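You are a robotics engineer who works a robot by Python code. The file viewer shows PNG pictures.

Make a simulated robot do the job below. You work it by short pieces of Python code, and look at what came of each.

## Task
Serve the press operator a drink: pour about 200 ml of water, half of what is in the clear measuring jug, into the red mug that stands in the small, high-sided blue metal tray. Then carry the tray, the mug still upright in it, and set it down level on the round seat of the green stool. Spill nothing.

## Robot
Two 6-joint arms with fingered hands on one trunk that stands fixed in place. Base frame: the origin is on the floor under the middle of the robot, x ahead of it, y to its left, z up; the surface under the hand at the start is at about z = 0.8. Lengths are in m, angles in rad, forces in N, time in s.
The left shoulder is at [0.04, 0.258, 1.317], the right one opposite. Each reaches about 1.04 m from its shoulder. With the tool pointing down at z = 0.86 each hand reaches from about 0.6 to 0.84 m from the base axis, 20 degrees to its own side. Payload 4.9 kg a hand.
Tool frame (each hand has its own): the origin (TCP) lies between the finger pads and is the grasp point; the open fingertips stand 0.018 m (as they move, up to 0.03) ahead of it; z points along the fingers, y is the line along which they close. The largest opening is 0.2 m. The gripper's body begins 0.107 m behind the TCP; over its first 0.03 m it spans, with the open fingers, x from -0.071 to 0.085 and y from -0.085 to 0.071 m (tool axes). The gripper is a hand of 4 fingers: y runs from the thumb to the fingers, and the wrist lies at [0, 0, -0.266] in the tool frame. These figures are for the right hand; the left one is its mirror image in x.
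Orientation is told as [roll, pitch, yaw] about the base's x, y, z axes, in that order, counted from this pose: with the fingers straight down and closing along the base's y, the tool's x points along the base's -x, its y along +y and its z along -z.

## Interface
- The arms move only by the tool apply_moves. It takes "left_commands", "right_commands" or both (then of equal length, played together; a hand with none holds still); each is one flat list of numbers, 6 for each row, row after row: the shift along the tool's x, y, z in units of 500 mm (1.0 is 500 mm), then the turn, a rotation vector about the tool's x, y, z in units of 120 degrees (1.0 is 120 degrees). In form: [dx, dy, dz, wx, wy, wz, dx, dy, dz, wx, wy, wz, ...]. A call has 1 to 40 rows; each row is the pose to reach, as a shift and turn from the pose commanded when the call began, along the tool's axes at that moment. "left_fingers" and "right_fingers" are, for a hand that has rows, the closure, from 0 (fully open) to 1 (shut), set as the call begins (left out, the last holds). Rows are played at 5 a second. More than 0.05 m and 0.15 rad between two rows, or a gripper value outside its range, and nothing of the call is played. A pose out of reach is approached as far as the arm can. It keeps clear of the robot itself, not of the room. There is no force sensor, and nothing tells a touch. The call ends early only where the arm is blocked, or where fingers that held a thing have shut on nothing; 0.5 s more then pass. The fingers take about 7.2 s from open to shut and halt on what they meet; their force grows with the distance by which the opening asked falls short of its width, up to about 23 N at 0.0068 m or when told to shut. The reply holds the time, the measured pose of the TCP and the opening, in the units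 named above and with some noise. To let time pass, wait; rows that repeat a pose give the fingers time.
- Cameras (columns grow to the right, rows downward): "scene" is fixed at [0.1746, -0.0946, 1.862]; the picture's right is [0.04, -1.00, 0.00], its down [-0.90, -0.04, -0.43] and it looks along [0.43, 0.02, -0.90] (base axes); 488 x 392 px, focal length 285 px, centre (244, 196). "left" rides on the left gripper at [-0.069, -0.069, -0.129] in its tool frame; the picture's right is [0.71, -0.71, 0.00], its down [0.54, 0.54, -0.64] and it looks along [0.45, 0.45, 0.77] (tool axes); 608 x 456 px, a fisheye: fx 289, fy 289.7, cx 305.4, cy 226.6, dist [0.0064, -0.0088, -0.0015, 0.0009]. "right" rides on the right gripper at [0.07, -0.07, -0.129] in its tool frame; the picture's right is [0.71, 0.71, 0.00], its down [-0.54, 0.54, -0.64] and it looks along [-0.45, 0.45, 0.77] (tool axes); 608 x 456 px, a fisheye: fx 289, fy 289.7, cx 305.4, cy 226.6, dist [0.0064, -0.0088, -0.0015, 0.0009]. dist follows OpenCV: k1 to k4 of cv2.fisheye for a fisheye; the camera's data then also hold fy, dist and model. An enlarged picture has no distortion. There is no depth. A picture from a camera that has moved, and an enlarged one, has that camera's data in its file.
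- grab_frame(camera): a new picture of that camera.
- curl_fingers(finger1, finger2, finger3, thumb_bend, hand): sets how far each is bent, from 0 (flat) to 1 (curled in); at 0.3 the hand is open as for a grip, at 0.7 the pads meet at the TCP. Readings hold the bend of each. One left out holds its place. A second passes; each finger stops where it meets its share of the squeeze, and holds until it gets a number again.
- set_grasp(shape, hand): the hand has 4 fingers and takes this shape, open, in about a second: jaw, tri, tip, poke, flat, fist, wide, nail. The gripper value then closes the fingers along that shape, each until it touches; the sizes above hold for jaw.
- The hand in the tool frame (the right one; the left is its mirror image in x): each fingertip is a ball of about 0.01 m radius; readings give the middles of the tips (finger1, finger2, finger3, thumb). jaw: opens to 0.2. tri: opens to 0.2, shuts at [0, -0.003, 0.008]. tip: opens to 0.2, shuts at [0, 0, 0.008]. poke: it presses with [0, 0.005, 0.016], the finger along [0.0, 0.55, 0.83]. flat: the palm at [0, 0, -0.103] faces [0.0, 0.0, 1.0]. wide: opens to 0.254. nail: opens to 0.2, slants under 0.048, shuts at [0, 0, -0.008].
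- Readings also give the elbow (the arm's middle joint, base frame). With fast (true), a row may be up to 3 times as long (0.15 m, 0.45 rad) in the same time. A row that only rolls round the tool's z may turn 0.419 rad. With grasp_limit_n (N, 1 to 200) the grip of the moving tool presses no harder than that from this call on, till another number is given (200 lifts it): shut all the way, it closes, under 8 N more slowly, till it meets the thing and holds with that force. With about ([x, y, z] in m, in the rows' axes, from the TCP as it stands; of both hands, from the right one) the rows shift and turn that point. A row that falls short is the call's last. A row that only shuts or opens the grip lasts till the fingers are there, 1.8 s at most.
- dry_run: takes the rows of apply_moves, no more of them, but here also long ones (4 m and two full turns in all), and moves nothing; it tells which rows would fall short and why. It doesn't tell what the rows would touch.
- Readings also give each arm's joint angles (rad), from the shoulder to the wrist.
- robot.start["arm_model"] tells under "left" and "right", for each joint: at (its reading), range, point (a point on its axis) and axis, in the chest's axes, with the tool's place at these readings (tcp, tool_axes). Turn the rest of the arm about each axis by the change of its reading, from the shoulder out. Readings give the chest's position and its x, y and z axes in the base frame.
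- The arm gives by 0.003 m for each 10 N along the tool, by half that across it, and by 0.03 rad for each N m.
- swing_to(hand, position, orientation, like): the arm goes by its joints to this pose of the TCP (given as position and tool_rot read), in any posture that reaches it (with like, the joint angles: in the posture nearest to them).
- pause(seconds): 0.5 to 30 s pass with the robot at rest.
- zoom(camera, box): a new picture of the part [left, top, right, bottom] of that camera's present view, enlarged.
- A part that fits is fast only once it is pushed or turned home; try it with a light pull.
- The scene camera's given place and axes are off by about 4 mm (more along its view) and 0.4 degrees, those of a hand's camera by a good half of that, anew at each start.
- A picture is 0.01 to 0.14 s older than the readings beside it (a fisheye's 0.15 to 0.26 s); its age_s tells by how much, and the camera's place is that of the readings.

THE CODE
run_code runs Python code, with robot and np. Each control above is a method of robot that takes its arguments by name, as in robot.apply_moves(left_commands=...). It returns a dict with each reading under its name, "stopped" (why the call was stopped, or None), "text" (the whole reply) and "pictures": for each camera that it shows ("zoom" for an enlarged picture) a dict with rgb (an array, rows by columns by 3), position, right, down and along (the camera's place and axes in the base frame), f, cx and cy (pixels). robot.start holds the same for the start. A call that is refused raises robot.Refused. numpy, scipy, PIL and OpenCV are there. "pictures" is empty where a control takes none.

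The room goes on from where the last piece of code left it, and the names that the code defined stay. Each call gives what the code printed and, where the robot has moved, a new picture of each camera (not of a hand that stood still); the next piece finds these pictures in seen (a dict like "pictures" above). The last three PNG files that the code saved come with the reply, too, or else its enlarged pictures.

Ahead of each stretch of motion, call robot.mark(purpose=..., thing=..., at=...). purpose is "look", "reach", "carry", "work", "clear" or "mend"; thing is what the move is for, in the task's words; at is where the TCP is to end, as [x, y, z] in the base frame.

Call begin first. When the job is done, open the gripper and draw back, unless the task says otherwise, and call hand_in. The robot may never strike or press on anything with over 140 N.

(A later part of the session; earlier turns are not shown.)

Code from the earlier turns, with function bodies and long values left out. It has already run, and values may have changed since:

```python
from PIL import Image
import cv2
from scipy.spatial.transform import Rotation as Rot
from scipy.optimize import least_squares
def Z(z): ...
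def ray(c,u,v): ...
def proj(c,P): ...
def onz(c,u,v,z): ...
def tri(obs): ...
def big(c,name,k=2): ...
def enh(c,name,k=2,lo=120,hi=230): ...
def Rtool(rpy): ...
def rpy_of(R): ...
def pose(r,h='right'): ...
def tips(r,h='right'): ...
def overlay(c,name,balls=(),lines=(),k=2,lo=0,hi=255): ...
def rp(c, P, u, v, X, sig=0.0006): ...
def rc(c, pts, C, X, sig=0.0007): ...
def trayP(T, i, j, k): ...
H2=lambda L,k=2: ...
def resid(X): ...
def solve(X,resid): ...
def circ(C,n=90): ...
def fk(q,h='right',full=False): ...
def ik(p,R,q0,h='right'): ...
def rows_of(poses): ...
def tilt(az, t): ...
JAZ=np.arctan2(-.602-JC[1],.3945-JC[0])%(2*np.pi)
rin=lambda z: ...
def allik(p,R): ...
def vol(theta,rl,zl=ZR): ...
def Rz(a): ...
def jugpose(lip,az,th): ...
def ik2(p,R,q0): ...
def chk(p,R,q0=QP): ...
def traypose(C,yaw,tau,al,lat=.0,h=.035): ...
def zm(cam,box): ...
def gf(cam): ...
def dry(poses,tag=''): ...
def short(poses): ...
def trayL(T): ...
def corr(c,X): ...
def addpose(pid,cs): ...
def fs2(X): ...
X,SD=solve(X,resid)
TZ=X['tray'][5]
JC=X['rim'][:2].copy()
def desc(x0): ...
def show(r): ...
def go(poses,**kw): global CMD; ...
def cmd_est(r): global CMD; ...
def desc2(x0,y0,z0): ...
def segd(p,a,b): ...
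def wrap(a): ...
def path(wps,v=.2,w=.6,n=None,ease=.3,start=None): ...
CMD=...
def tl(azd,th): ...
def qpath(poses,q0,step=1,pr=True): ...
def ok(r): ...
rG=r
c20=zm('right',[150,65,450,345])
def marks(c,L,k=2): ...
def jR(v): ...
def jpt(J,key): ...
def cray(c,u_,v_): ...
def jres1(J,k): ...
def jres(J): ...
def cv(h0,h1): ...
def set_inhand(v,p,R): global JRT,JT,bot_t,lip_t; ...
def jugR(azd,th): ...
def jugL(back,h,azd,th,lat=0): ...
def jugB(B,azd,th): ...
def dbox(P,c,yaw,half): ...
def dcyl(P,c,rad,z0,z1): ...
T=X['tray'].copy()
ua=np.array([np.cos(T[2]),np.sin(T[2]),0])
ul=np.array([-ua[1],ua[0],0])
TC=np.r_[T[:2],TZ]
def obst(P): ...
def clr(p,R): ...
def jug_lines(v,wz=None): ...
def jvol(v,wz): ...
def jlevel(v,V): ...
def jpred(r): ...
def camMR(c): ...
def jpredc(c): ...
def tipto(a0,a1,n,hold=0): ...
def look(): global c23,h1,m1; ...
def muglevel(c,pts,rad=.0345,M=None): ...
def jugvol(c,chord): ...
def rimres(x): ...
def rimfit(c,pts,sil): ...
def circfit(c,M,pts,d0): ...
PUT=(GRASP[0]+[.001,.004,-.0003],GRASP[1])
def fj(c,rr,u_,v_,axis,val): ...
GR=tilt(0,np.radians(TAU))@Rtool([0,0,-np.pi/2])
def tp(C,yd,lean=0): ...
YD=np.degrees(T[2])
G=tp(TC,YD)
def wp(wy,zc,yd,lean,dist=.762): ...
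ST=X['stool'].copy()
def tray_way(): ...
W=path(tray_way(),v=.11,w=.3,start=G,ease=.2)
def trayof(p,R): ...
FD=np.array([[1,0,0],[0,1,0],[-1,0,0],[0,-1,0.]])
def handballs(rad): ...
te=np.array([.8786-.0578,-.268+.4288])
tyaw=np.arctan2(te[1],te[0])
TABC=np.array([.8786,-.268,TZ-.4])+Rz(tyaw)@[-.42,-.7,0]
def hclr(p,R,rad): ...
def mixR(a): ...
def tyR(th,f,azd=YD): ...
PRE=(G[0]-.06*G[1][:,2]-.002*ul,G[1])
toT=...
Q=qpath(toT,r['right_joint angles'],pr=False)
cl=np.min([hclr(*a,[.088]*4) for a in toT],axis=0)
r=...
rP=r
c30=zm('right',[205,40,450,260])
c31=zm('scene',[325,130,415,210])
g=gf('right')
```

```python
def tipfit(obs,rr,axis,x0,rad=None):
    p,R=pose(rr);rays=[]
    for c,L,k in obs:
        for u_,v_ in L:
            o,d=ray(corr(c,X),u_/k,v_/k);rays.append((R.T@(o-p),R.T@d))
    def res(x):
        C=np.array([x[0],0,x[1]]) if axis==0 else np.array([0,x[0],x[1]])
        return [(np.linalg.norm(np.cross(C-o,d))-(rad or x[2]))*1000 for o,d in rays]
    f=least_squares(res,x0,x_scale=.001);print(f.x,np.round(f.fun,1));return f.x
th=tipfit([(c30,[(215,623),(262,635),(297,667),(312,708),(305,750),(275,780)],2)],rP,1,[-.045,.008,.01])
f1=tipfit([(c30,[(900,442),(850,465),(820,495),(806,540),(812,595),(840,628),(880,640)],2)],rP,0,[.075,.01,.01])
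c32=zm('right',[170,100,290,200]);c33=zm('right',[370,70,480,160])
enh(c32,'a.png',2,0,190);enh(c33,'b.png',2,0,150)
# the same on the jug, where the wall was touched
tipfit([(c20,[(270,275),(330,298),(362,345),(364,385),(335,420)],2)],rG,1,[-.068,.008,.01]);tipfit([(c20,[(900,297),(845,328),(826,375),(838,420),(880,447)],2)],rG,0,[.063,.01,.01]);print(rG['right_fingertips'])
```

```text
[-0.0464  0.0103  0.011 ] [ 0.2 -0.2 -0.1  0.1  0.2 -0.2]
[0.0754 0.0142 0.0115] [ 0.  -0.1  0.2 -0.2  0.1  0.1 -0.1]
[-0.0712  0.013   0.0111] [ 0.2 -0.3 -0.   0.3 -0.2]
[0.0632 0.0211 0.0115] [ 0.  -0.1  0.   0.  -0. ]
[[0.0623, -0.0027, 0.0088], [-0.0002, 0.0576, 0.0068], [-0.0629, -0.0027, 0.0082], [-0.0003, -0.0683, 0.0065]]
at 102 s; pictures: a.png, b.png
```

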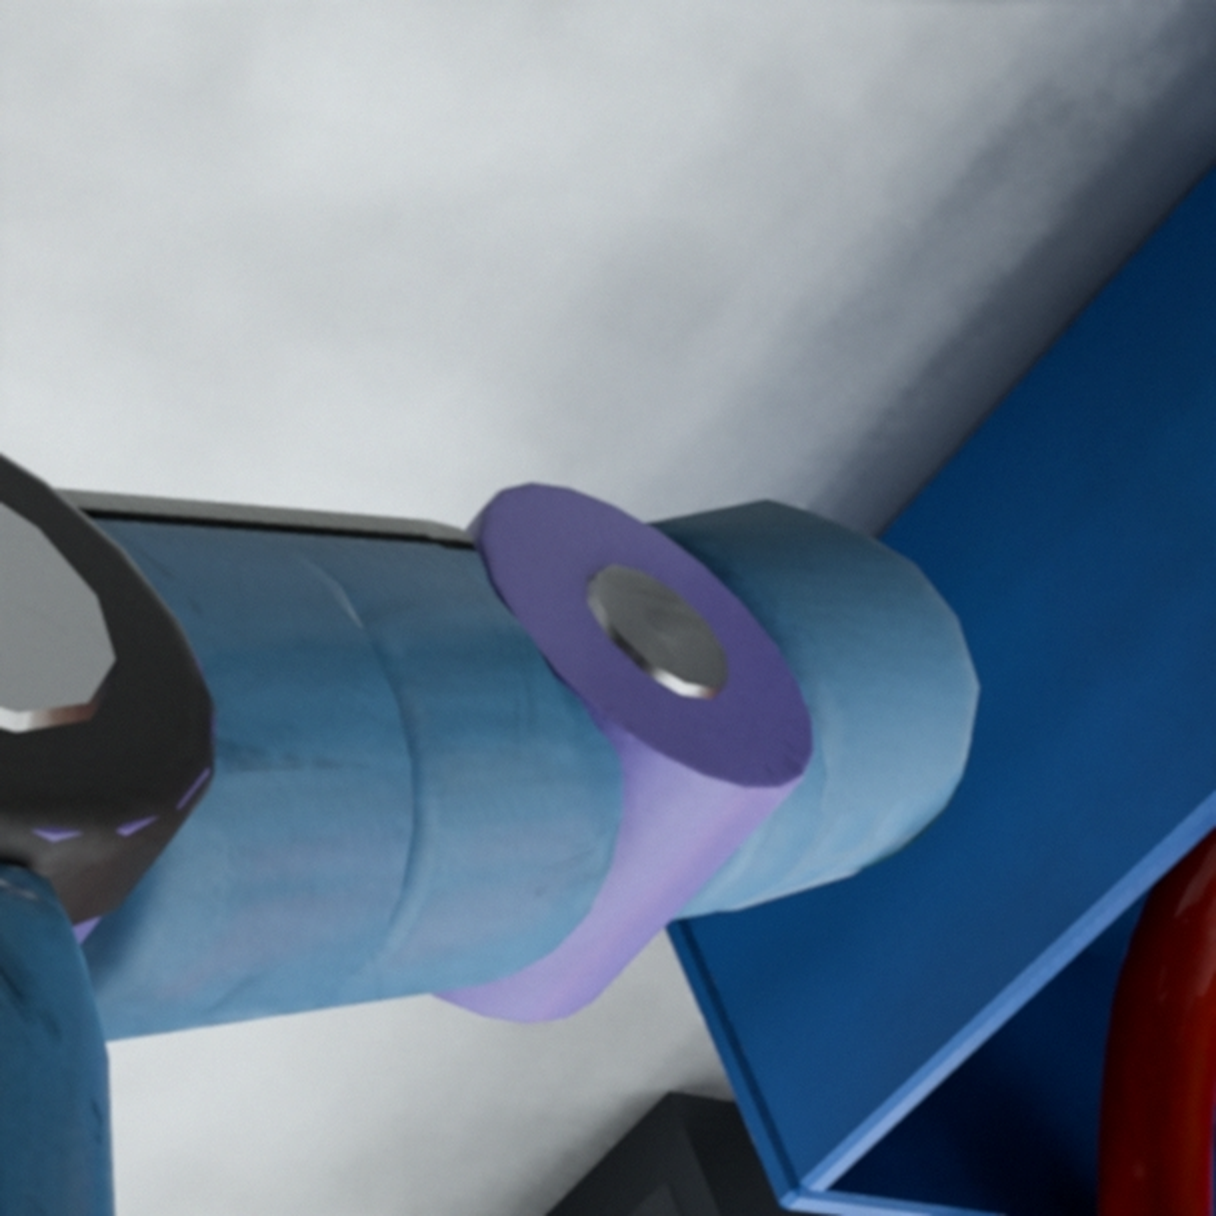

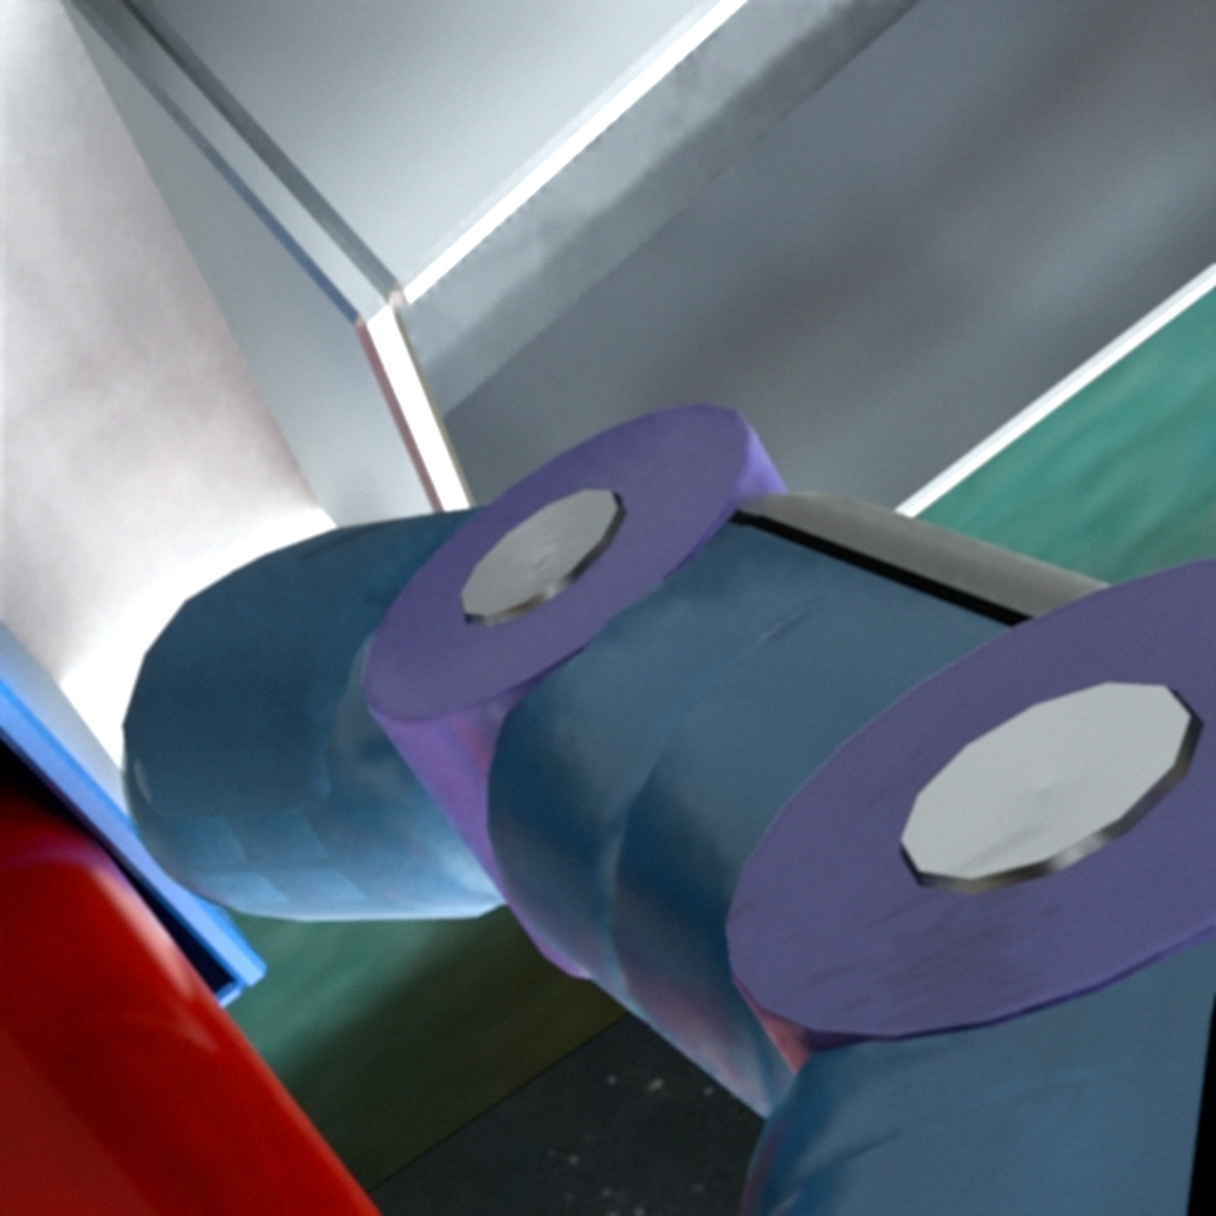

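```python
r=robot.curl_fingers(hand='right',finger3=.44,thumb_bend=.605);show(r)
HP=.035;AP=-.0197
GP=np.array([AP,-.0022,HP])-.013*GR[:,2];G=tp(TC,YD);print(G[0])
inn=path([(G[0]-.012*G[1][:,2]-.002*ua,G[1]),G],v=.04,ease=.4)
r=go(inn)
c30=zm('right',[170,60,450,320]);c31=zm('scene',[325,130,405,200]);g=gf('right')
overlay(corr(c30,X),'a.png',[(P,.01) for P in tips(r)],lines=trayL(X['tray'])+[circ(X['mug'])],hi=200)
overlay(corr(c31,X),'b.png',[(P,.01) for P in tips(r)],lines=trayL(X['tray']),k=3)
```

```text
t 103.0 stopped None p [ 0.7684 -0.568   0.8844] err [-0.2088  0.4836 -0.3463] roterr [-0.0012  0.0005 -0.0009] 
 q [0.607, 0.607, 0.0, 0.99, -2.656, 1.358, 2.096] w 0.0671 bend [0.44, 0.22, 0.44, 0.6] 
 tips [[0.075, 0.0001, 0.0082], [0.0001, 0.1215, 0.0022], [-0.074, -0.0002, 0.0082], [-0.0001, -0.0347, 0.008]]
[ 0.8033 -0.5588  0.8403]
t 105.9 stopped None p [ 0.8028 -0.5581  0.8414] err [-0.5499  0.652   1.0787] roterr [-0.0024  0.0012 -0.0019] 
 q [0.761, 0.511, 0.0, 0.689, -2.672, 1.218, 2.005] w 0.0672 bend [0.44, 0.22, 0.44, 0.6] 
 tips [[0.075, 0.0001, 0.0082], [0.0001, 0.1215, 0.0022], [-0.074, -0.0002, 0.0082], [-0.0001, -0.0347, 0.008]]
at 106 s; pictures: scene, right, a.png, b.png
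```

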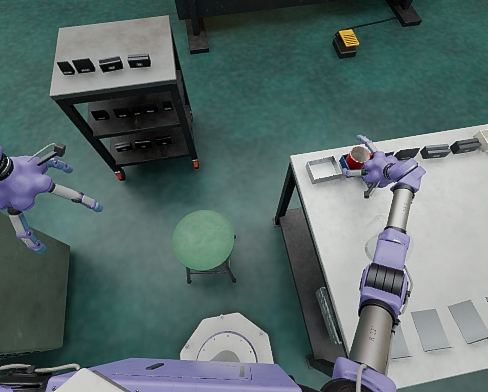

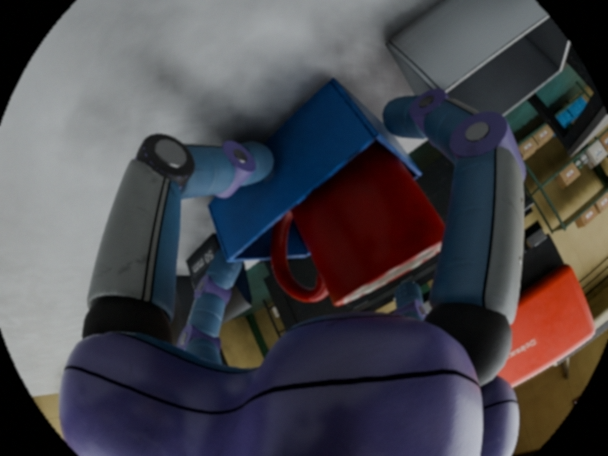

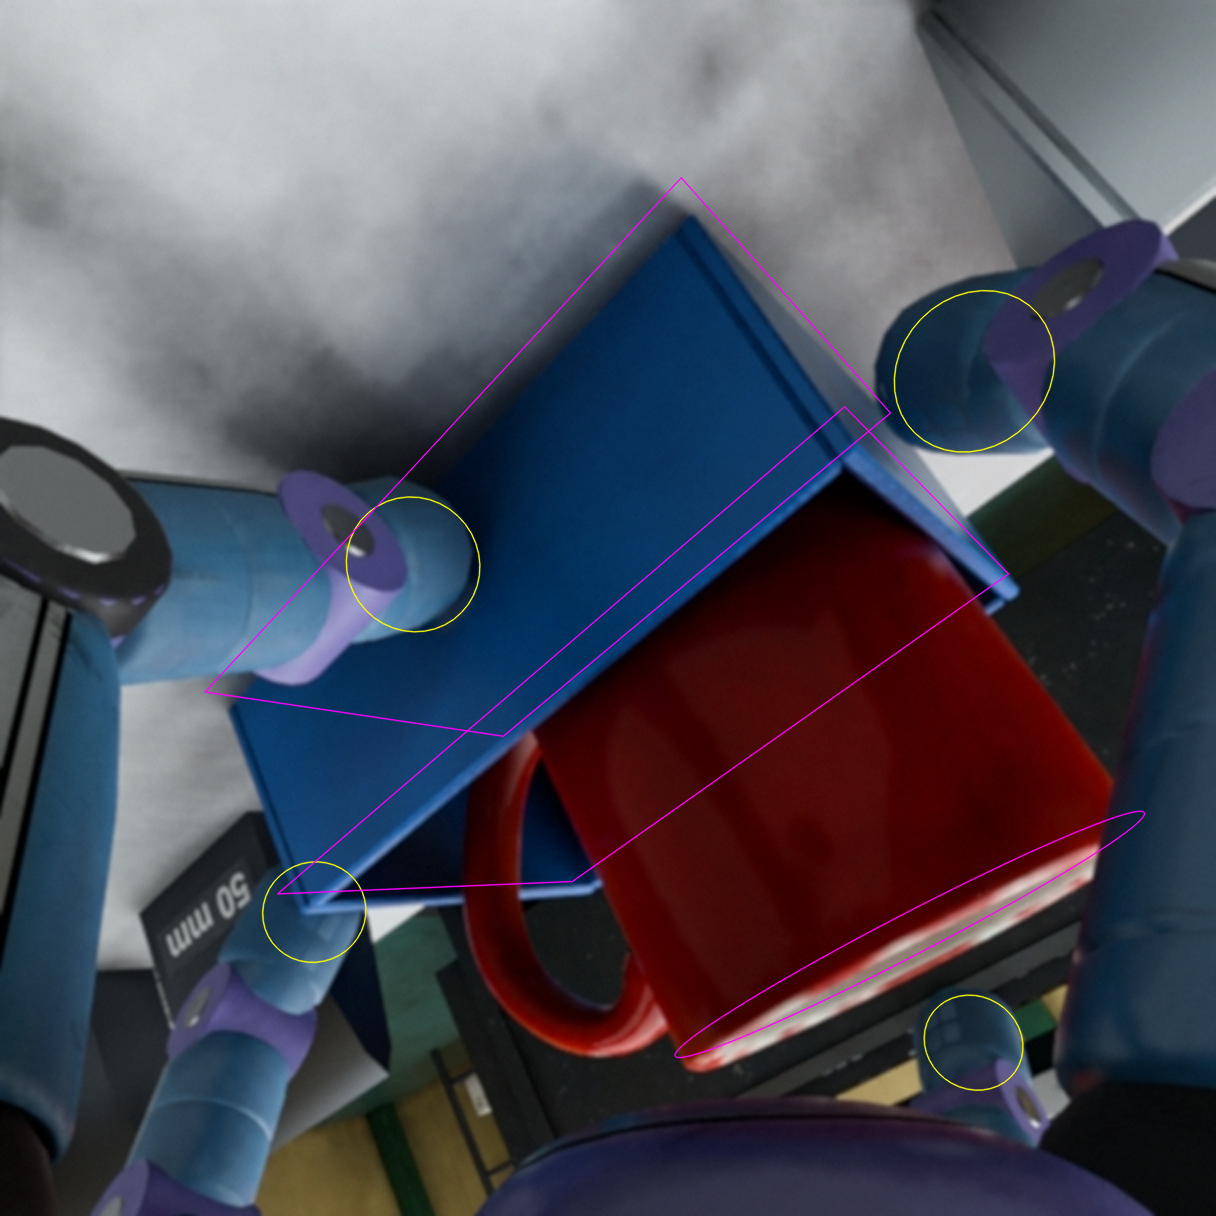

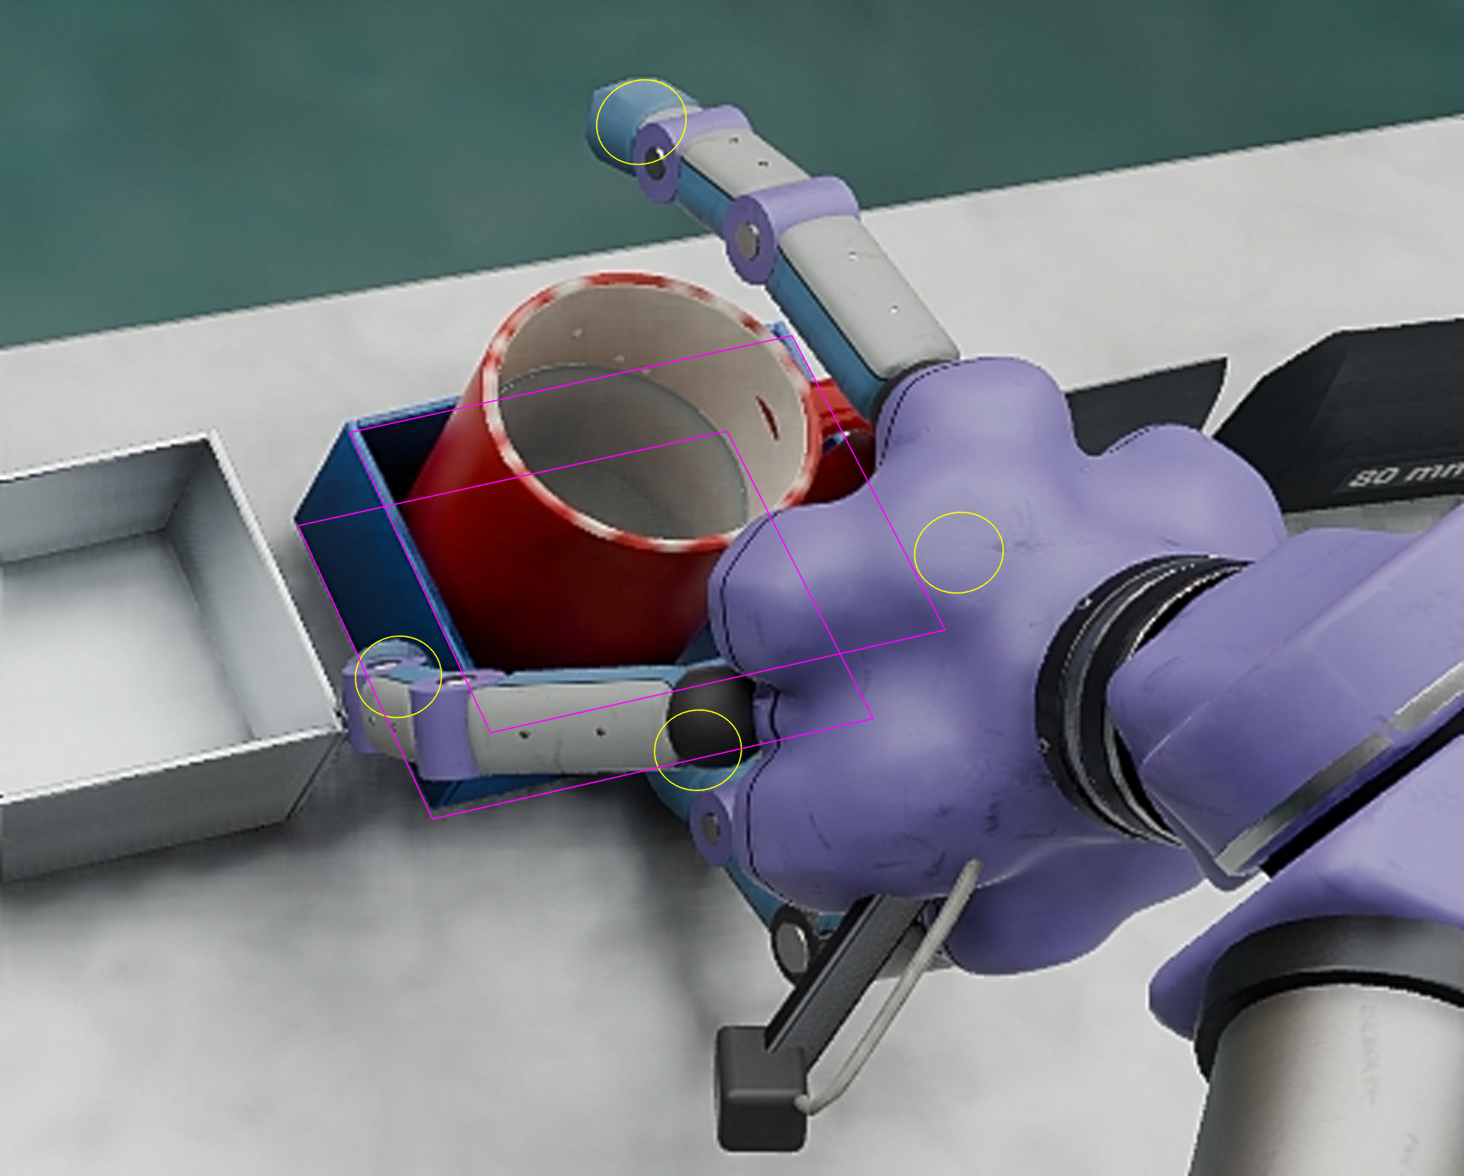

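```python
def tcorner(i,j,k): return np.array([i*T[3]/2,j*T[4]/2,k*T[6]])
def trayfit(obs,C0,R0_):
    def res(x):
        R=Rot.from_rotvec(x[3:]).as_matrix()@R0_;out=[]
        for c,u_,v_,ijk in obs:
            o,d=ray(corr(c,X),u_,v_);q=x[:3]+R@tcorner(*ijk)-o;out+=list((q-d*(q@d))*1000)
        return np.array(out)
    f=least_squares(res,np.r_[C0,0,0,0],x_scale=.001);R=Rot.from_rotvec(f.x[3:]).as_matrix()@R0_
    print('tray',f.x[:3],'roll,pitch,yaw',Rot.from_matrix(R).as_euler('xyz',degrees=True),'res',np.abs(f.fun).max().round(2));return f.x[:3],R
def ob(c,L,k=2): return [(c,u_/k,v_/k,ijk) for u_,v_,ijk in L]
Ct,Rt=trayfit(ob(c30,[(692,214,(-1,1,0)),(854,440,(-1,1,1)),(1019,592,(1,1,1)),(230,708,(-1,-1,0)),(302,913,(-1,-1,1)),(590,894,(1,-1,1))]),TC,Rz(T[2]))
th=tipfit([(c30,[(390,476),(430,490),(462,517),(474,555),(467,590),(440,618)],2)],r,1,[-.04,.008,.01],.011)
p,R=pose(r)
for n,t in(('thumb',[0,th[0],th[1]]),('f1',[.075,0,.013]),('f3',[-.074,0,.013]),('f1 read',r['right_fingertips'][0]),('thumb read',r['right_fingertips'][3])): print(n,Rt.T@(p+R@np.array(t)-Ct))
print(onz(corr(c31,X),349/3,423/3,TZ+T[6])-trayP(T,1,1,1),onz(corr(c31,X),783/3,323/3,TZ+T[6])-trayP(T,1,-1,1))
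```

```text
tray [ 0.8342 -0.5488  0.7978] roll,pitch,yaw [-0.1376 -0.5662 16.7955] res 0.58
[-0.0374  0.0073  0.01  ] [ 0.4 -0.4 -0.   0.1  0.2 -0.1]
thumb [-0.0581  0.0005  0.0159]
f1 [-0.0234  0.0749  0.0335]
f3 [-0.0258 -0.0741  0.0334]
f1 read [-0.0262  0.0749  0.0374]
thumb read [-0.0555  0.0003  0.0169]
[ 0.0028 -0.0001 -0.    ] [ 0.0038  0.0017 -0.    ]
at 106 s; pictures: none, as the robot has not moved
```

```python
r=robot.curl_fingers(hand='right',finger1=.54,finger3=.54);show(r)
c30=zm('right',[170,60,450,320]);c31=zm('scene',[325,130,405,200])
def tlines(C,R): return [np.array([C+R@tcorner(i,j,k) for i,j in((-1,-1),(-1,1),(1,1),(1,-1),(-1,-1))]) for k in(0,1)]
overlay(corr(c30,X),'a.png',[(P,.01) for P in tips(r)],lines=tlines(Ct,Rt),hi=200)
overlay(corr(c31,X),'b.png',[(P,.01) for P in tips(r)],lines=trayL(X['tray']),k=2)
```

```text
t 106.8 stopped None p [ 0.8029 -0.5579  0.8414] err [-0.4499  0.852   1.0787] roterr [-0.0024  0.0012 -0.0019] 
 q [0.761, 0.511, 0.0, 0.691, -2.67, 1.216, 2.009] w 0.0626 bend [0.46, 0.22, 0.47, 0.6] 
 tips [[0.0688, 0.0002, 0.0085], [0.0001, 0.1215, 0.0022], [-0.0662, -0.0001, 0.009], [-0.0001, -0.0347, 0.008]]
at 107 s; pictures: scene, right, a.png, b.png
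```

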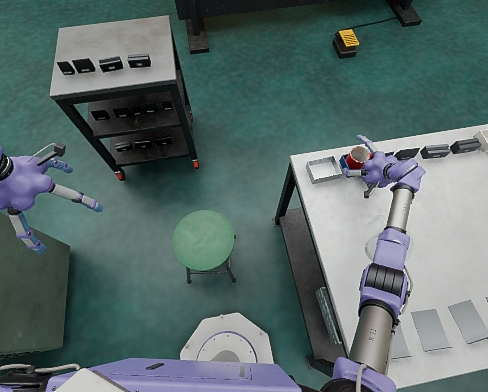

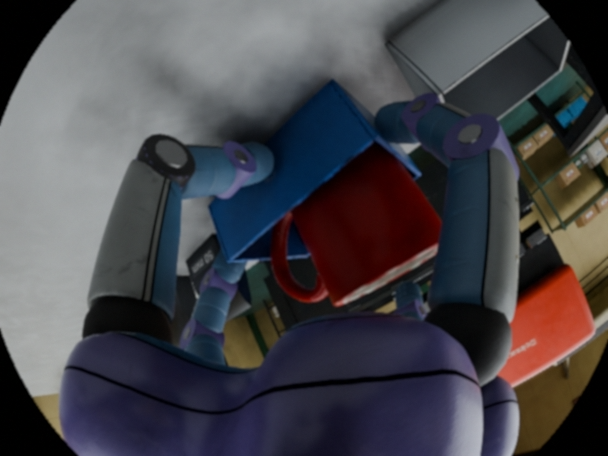

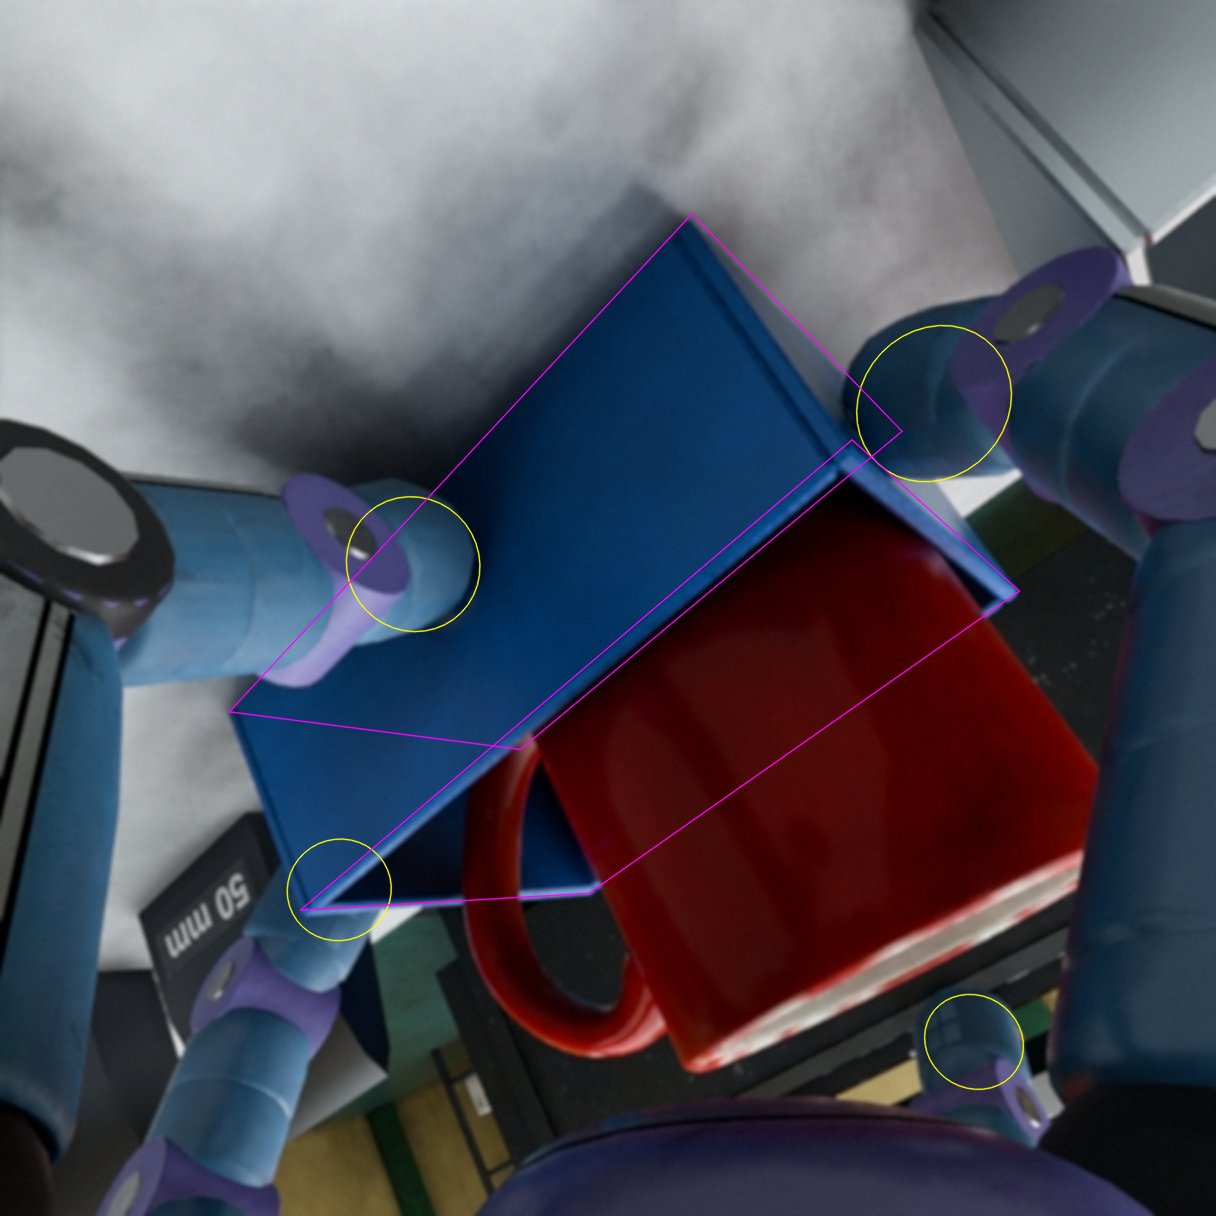

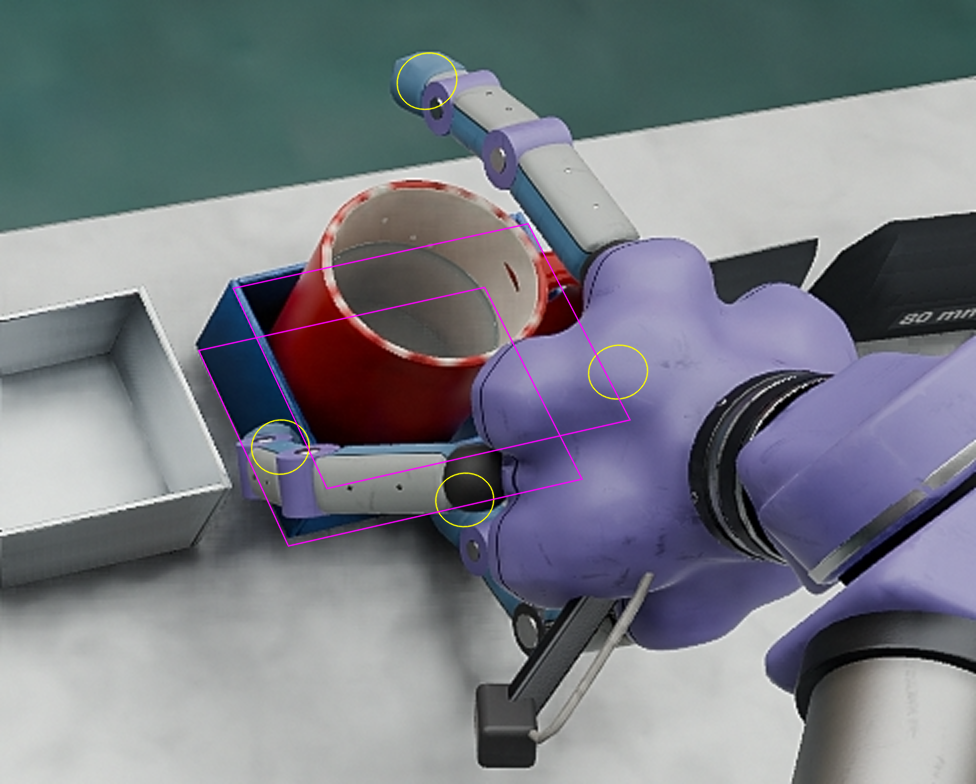

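```python
rT=r;c34=c30
FIN=tp(*wp(-.125,ST[2],68,0,.769))
robot.mark(purpose='carry',thing='blue metal tray with the red mug, to the green stool',at=FIN[0].tolist())
r=go([(G[0]+[0,0,dz],G[1]) for dz in(.0003,.0012,.003,.0055,.009,.0125,.016,.0185,.0197,.02)])
c30=zm('right',[170,60,450,320]);c31=zm('scene',[325,130,405,200])
enh(c30,'a.png',2,0,170);big(c31,'b.png')
```

```text
t 109.3 stopped None p [ 0.8026 -0.5601  0.8618] err [-0.7499 -1.348   1.4787] roterr [-0.0053  0.0003 -0.0039] 
 q [0.744, 0.527, 0.0, 0.763, -2.695, 1.267, 2.033] w 0.057 bend [0.49, 0.22, 0.51, 0.6] 
 tips [[0.0628, 0.0002, 0.0078], [0.0001, 0.1215, 0.0022], [-0.056, -0.0006, 0.0101], [-0.0002, -0.0353, 0.0091]]
at 109 s; pictures: scene, right, a.png, b.png
```

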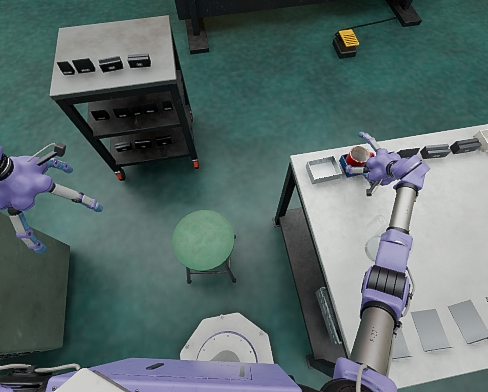

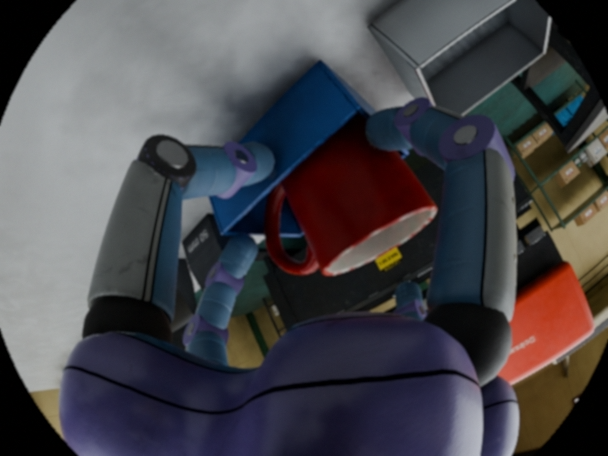

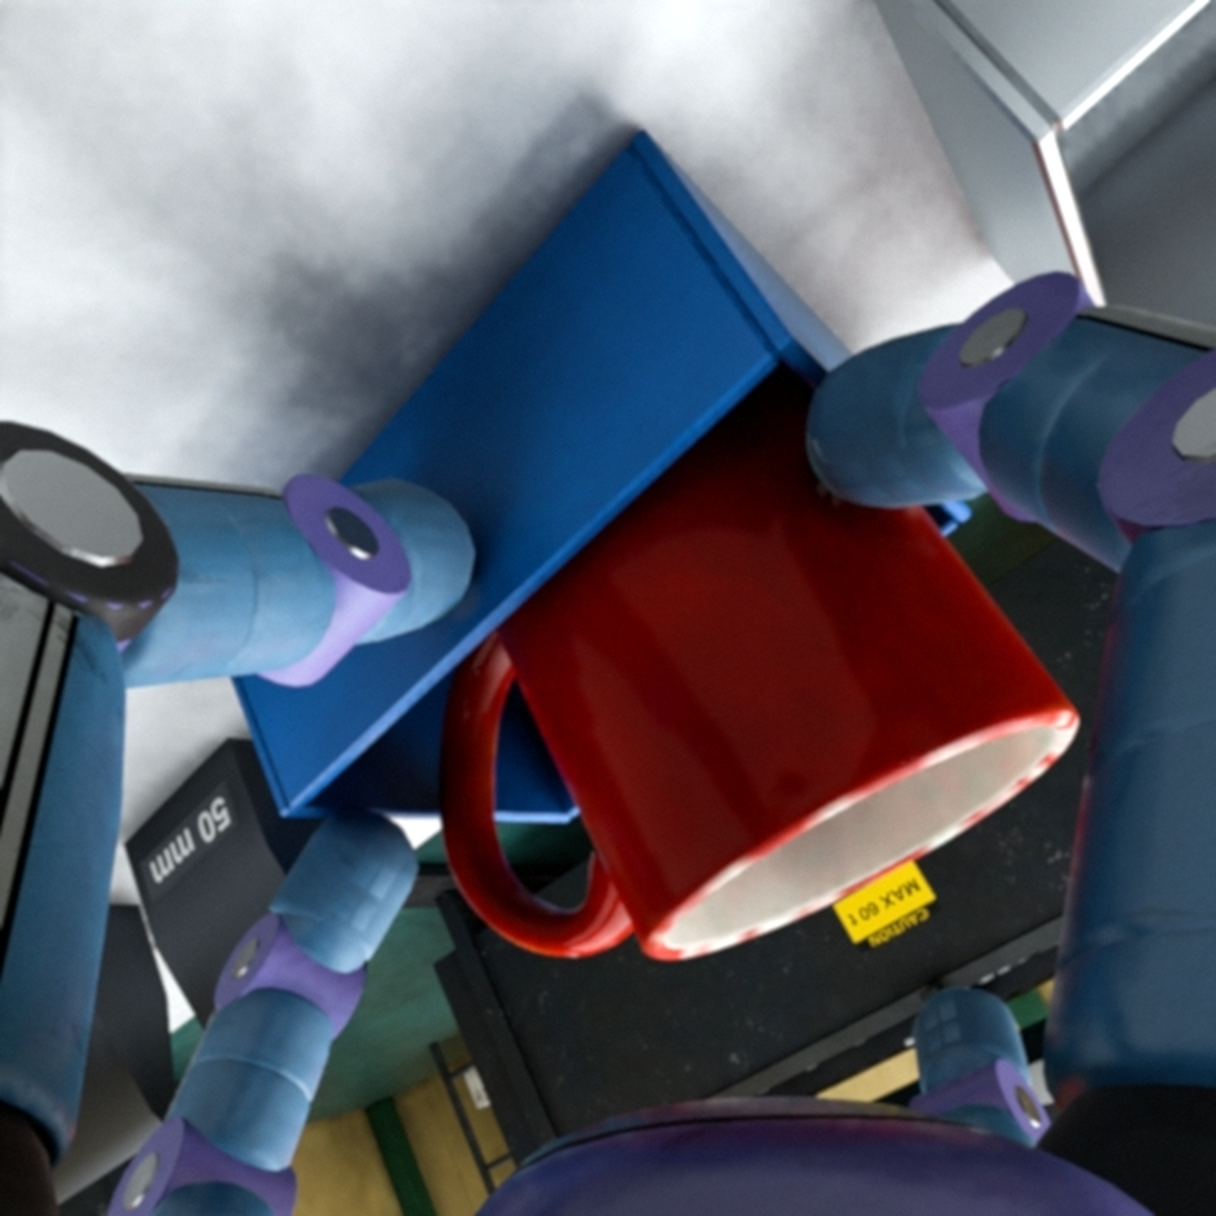

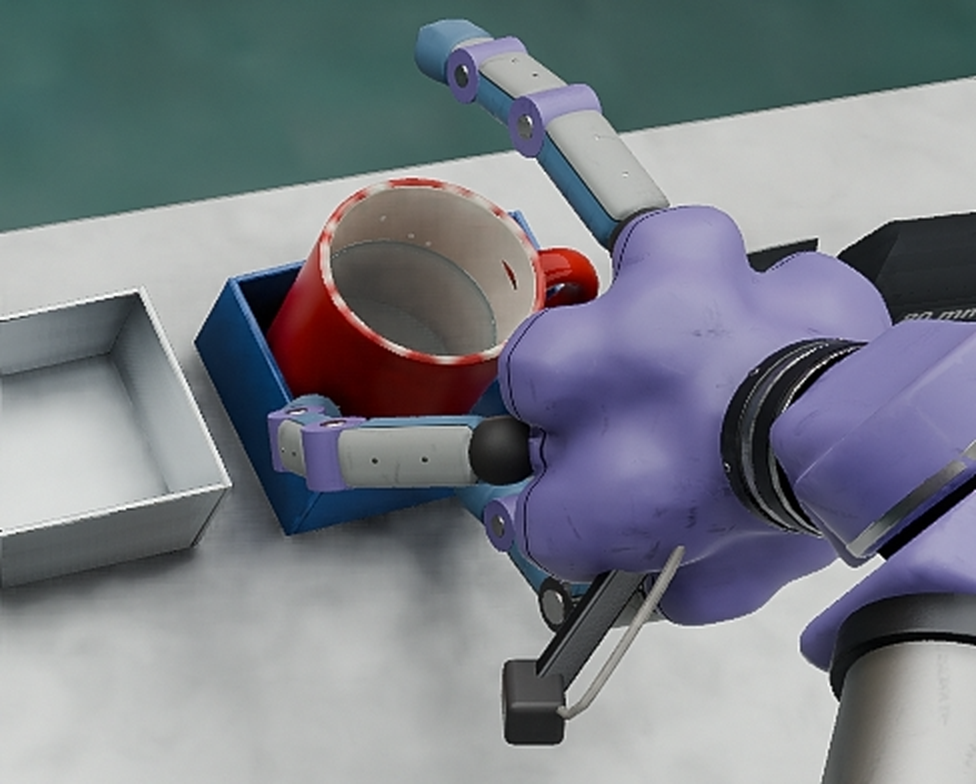

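```python
Ct,Rt=trayfit(ob(c30,[(641,128,(-1,1,0)),(793,331,(-1,1,1)),(972,514,(1,1,1)),(280,818,(-1,-1,1)),(570,824,(1,-1,1))]),TC,Rz(T[2]))
cs=corr(c31,X);a1=onz(cs,231/2,278/2,TZ+T[6]);a2=onz(cs,521/2,211/2,TZ+T[6]);a3=onz(cs,288/2,535/2,TZ)
print(a1-trayP(T,1,1,1),a2-trayP(T,1,-1,1),a3-trayP(T,-1,1,0),np.degrees(np.arctan2(a2[0]-a1[0],a1[1]-a2[1])))
robot.mark(purpose='mend',thing='grip the blue metal tray anew',at=G[0].tolist())
r=robot.curl_fingers(hand='right',finger1=.437,finger3=.437,thumb_bend=.587);show(r)
```

```text
tray [ 0.8339 -0.5477  0.7972] roll,pitch,yaw [-0.4308 -0.3958 17.1322] res 0.56
[ 0.0046  0.0003 -0.    ] [ 0.0058  0.0018 -0.    ] [ 0.0048 -0.0004 -0.    ] 16.703557208062918
t 110.2 stopped None p [ 0.8032 -0.559   0.8602] err [-0.1499 -0.248  -0.1213] roterr [-0.0014  0.0014 -0.0009] 
 q [0.747, 0.527, 0.0, 0.754, -2.69, 1.267, 2.028] w 0.0722 bend [0.43, 0.22, 0.43, 0.59] 
 tips [[0.0776, 0.0001, 0.0085], [0.0001, 0.1215, 0.0022], [-0.0763, -0.0001, 0.0089], [-0.0002, -0.0395, 0.0079]]
at 110 s; pictures: scene, right
```

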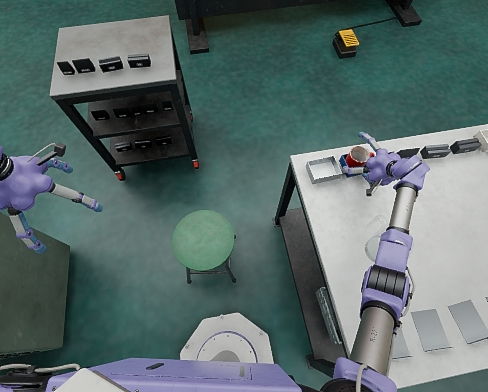

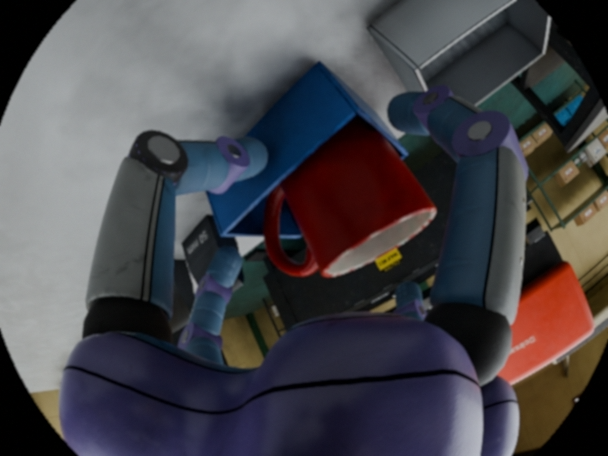

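```python
G2=(G[0]+.0055*ua-.0015*ul+[0,0,-.0005],Rz(np.radians(.8))@G[1])
r=go(path([(G2[0]-.002*ua+[0,0,.006],G2[1]),G2],v=.025,ease=.4))
r=robot.curl_fingers(hand='right',finger1=.7,finger3=.7);show(r)
r=robot.pause(seconds=1.5);show(r)
c30=zm('right',[170,60,450,320]);c31=zm('scene',[325,130,405,200])
enh(c30,'a.png',2,0,170);big(c31,'b.png')
```

```text
t 112.3 stopped None p [ 0.8088 -0.5589  0.8393] err [-0.2503 -0.2187 -0.5213] roterr [0.0014 0.0023 0.0032] 
 q [0.812, 0.504, 0.0, 0.607, -2.66, 1.206, 1.953] w 0.0717 bend [0.43, 0.22, 0.43, 0.57] 
 tips [[0.0763, 0.0003, 0.008], [0.0001, 0.1215, 0.0022], [-0.0763, -0.0001, 0.0089], [-0.0004, -0.0401, 0.0069]]
t 113.6 stopped None p [ 0.8092 -0.5587  0.8397] err [ 0.1497 -0.0187 -0.1213] roterr [-0.003   0.003   0.0022] 
 q [0.808, 0.504, 0.0, 0.614, -2.663, 1.204, 1.958] w 0.0658 bend [0.46, 0.22, 0.46, 0.57] 
 tips [[0.0695, 0.001, 0.009], [0.0001, 0.1215, 0.0022], [-0.0661, -0.0003, 0.0153], [0.0004, -0.0401, 0.0075]]
t 115.1 stopped None p [ 0.809  -0.559   0.8396] err [-0.0503 -0.3187 -0.2213] roterr [-0.003   0.003   0.0022] 
 q [0.808, 0.504, 0.0, 0.614, -2.663, 1.204, 1.958] w 0.0646 bend [0.46, 0.22, 0.46, 0.6] 
 tips [[0.07, 0.0005, 0.0082], [0.0001, 0.1215, 0.0022], [-0.066, 0.0016, 0.0181], [-0.0003, -0.0379, 0.0094]]
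at 115 s; pictures: scene, right, a.png, b.png
```

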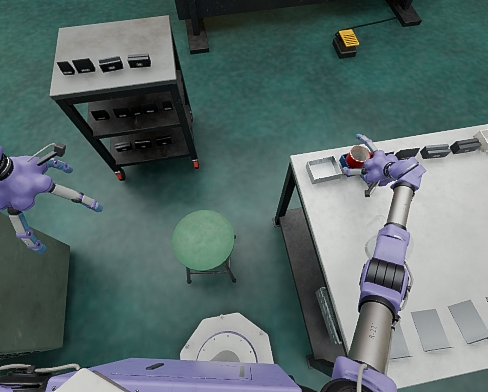

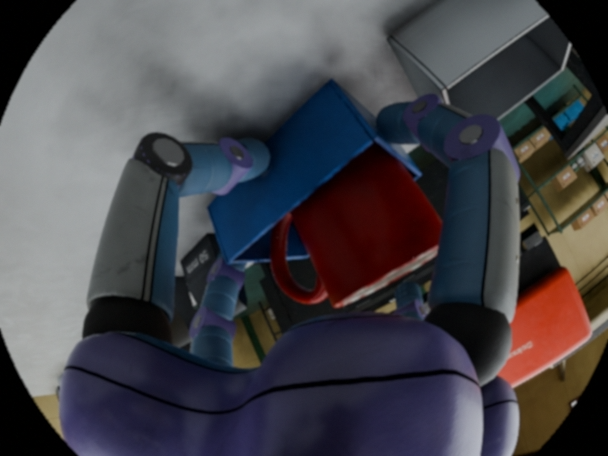

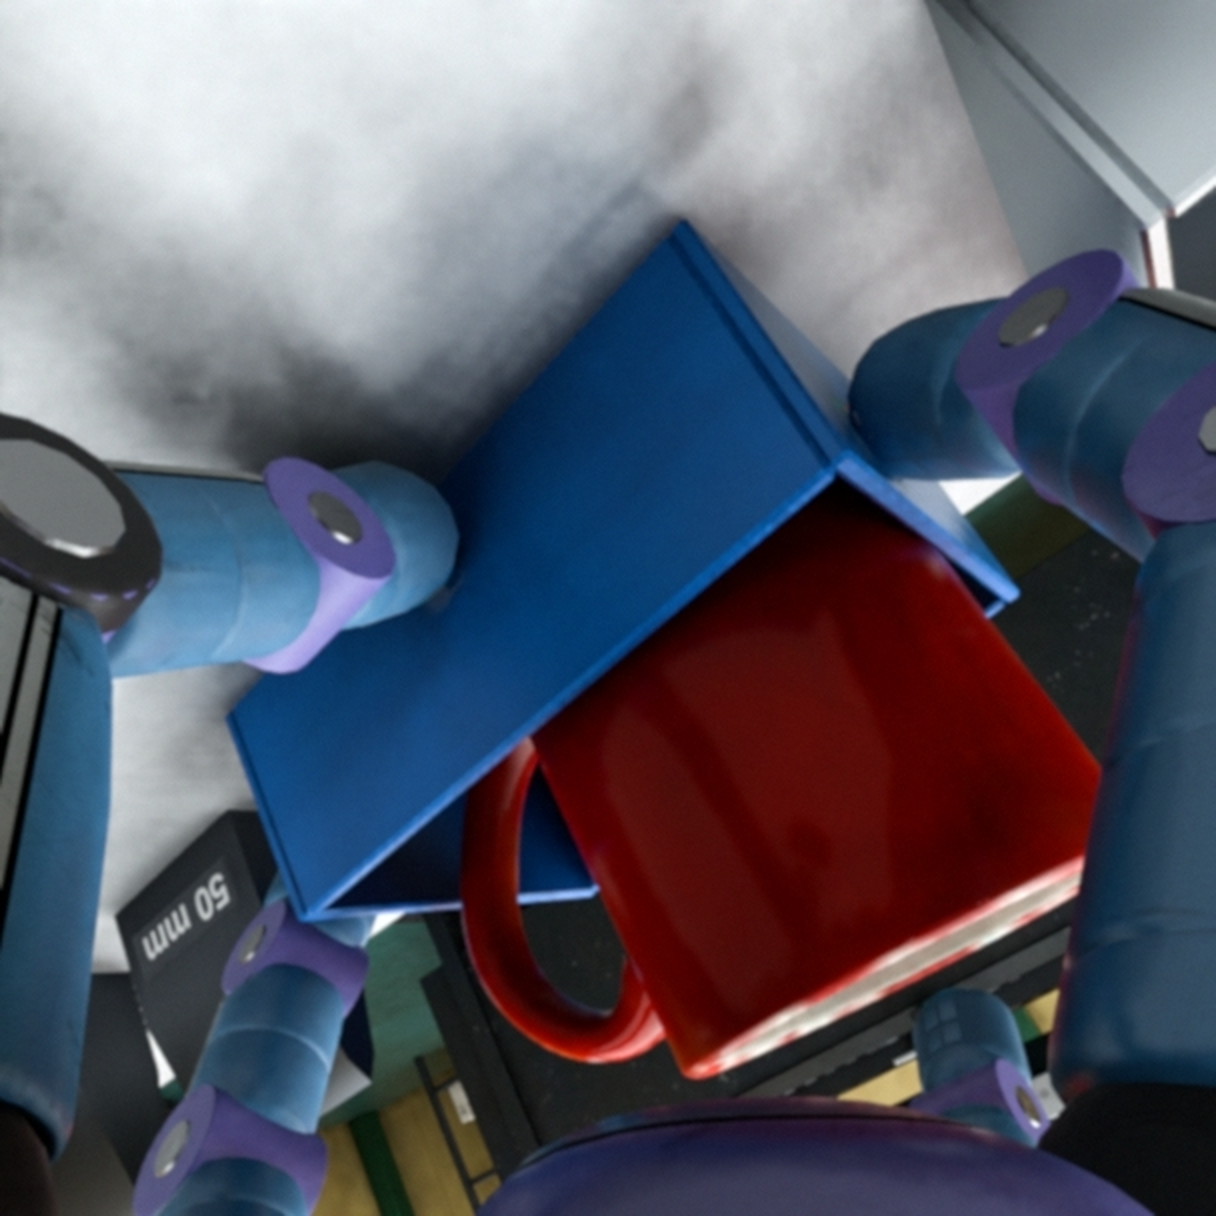

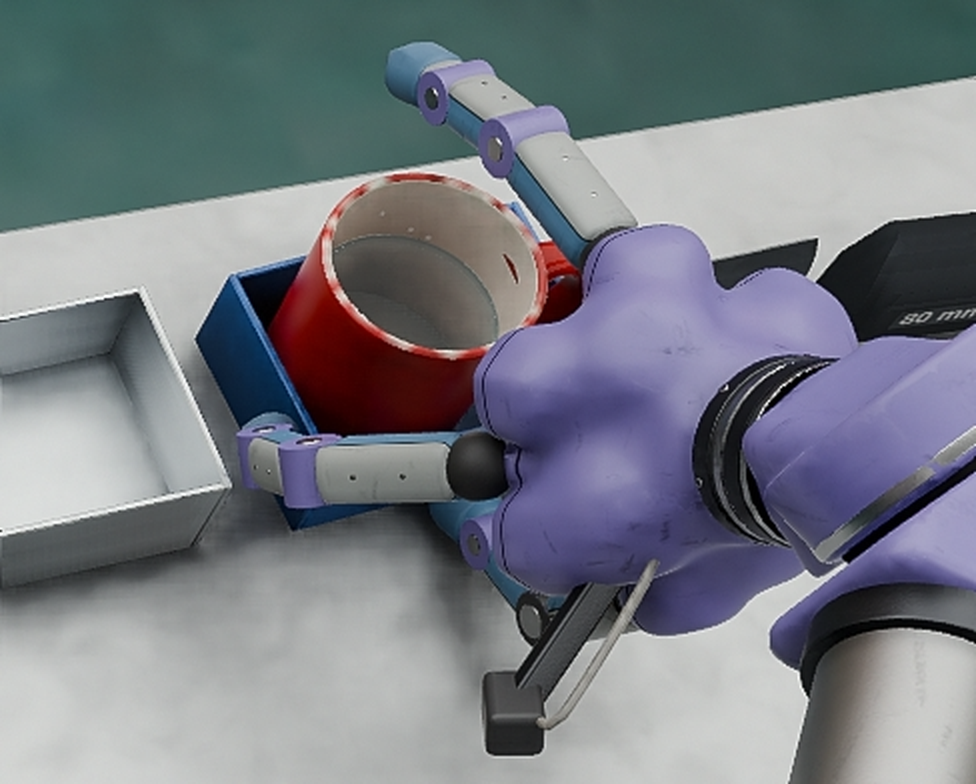

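```python
c34=c30;c35=c31;rT=r
r=go([(G2[0]+[0,0,dz],G2[1]) for dz in(.0005,.0015,.003,.0043,.005,.005)])
c30=zm('right',[170,60,450,320]);c31=zm('scene',[325,130,405,200])
def blend(a,b,name,k=2,gain=1.5):
    ga=np.clip(a['rgb'].max(2)*gain,0,255);gb=np.clip(b['rgb'].max(2)*gain,0,255)
    im=np.dstack([ga,gb,gb]).astype(np.uint8);Image.fromarray(cv2.resize(im,None,fx=k,fy=k,interpolation=cv2.INTER_CUBIC)).save(name)
blend(c34,c30,'a.png');blend(c35,c31,'b.png',3,1.1)
```

```text
t 116.4 stopped None p [ 0.8087 -0.5586  0.8448] err [-0.3503  0.0813 -0.0213] roterr [-0.0011  0.0036  0.0022] 
 q [0.805, 0.506, 0.0, 0.628, -2.667, 1.215, 1.962] w 0.0652 bend [0.46, 0.22, 0.46, 0.58] 
 tips [[0.0701, 0.0004, 0.0087], [0.0001, 0.1215, 0.0022], [-0.0654, -0.0003, 0.0185], [-0.0001, -0.04, 0.0077]]
at 116 s; pictures: scene, right, a.png, b.png
```

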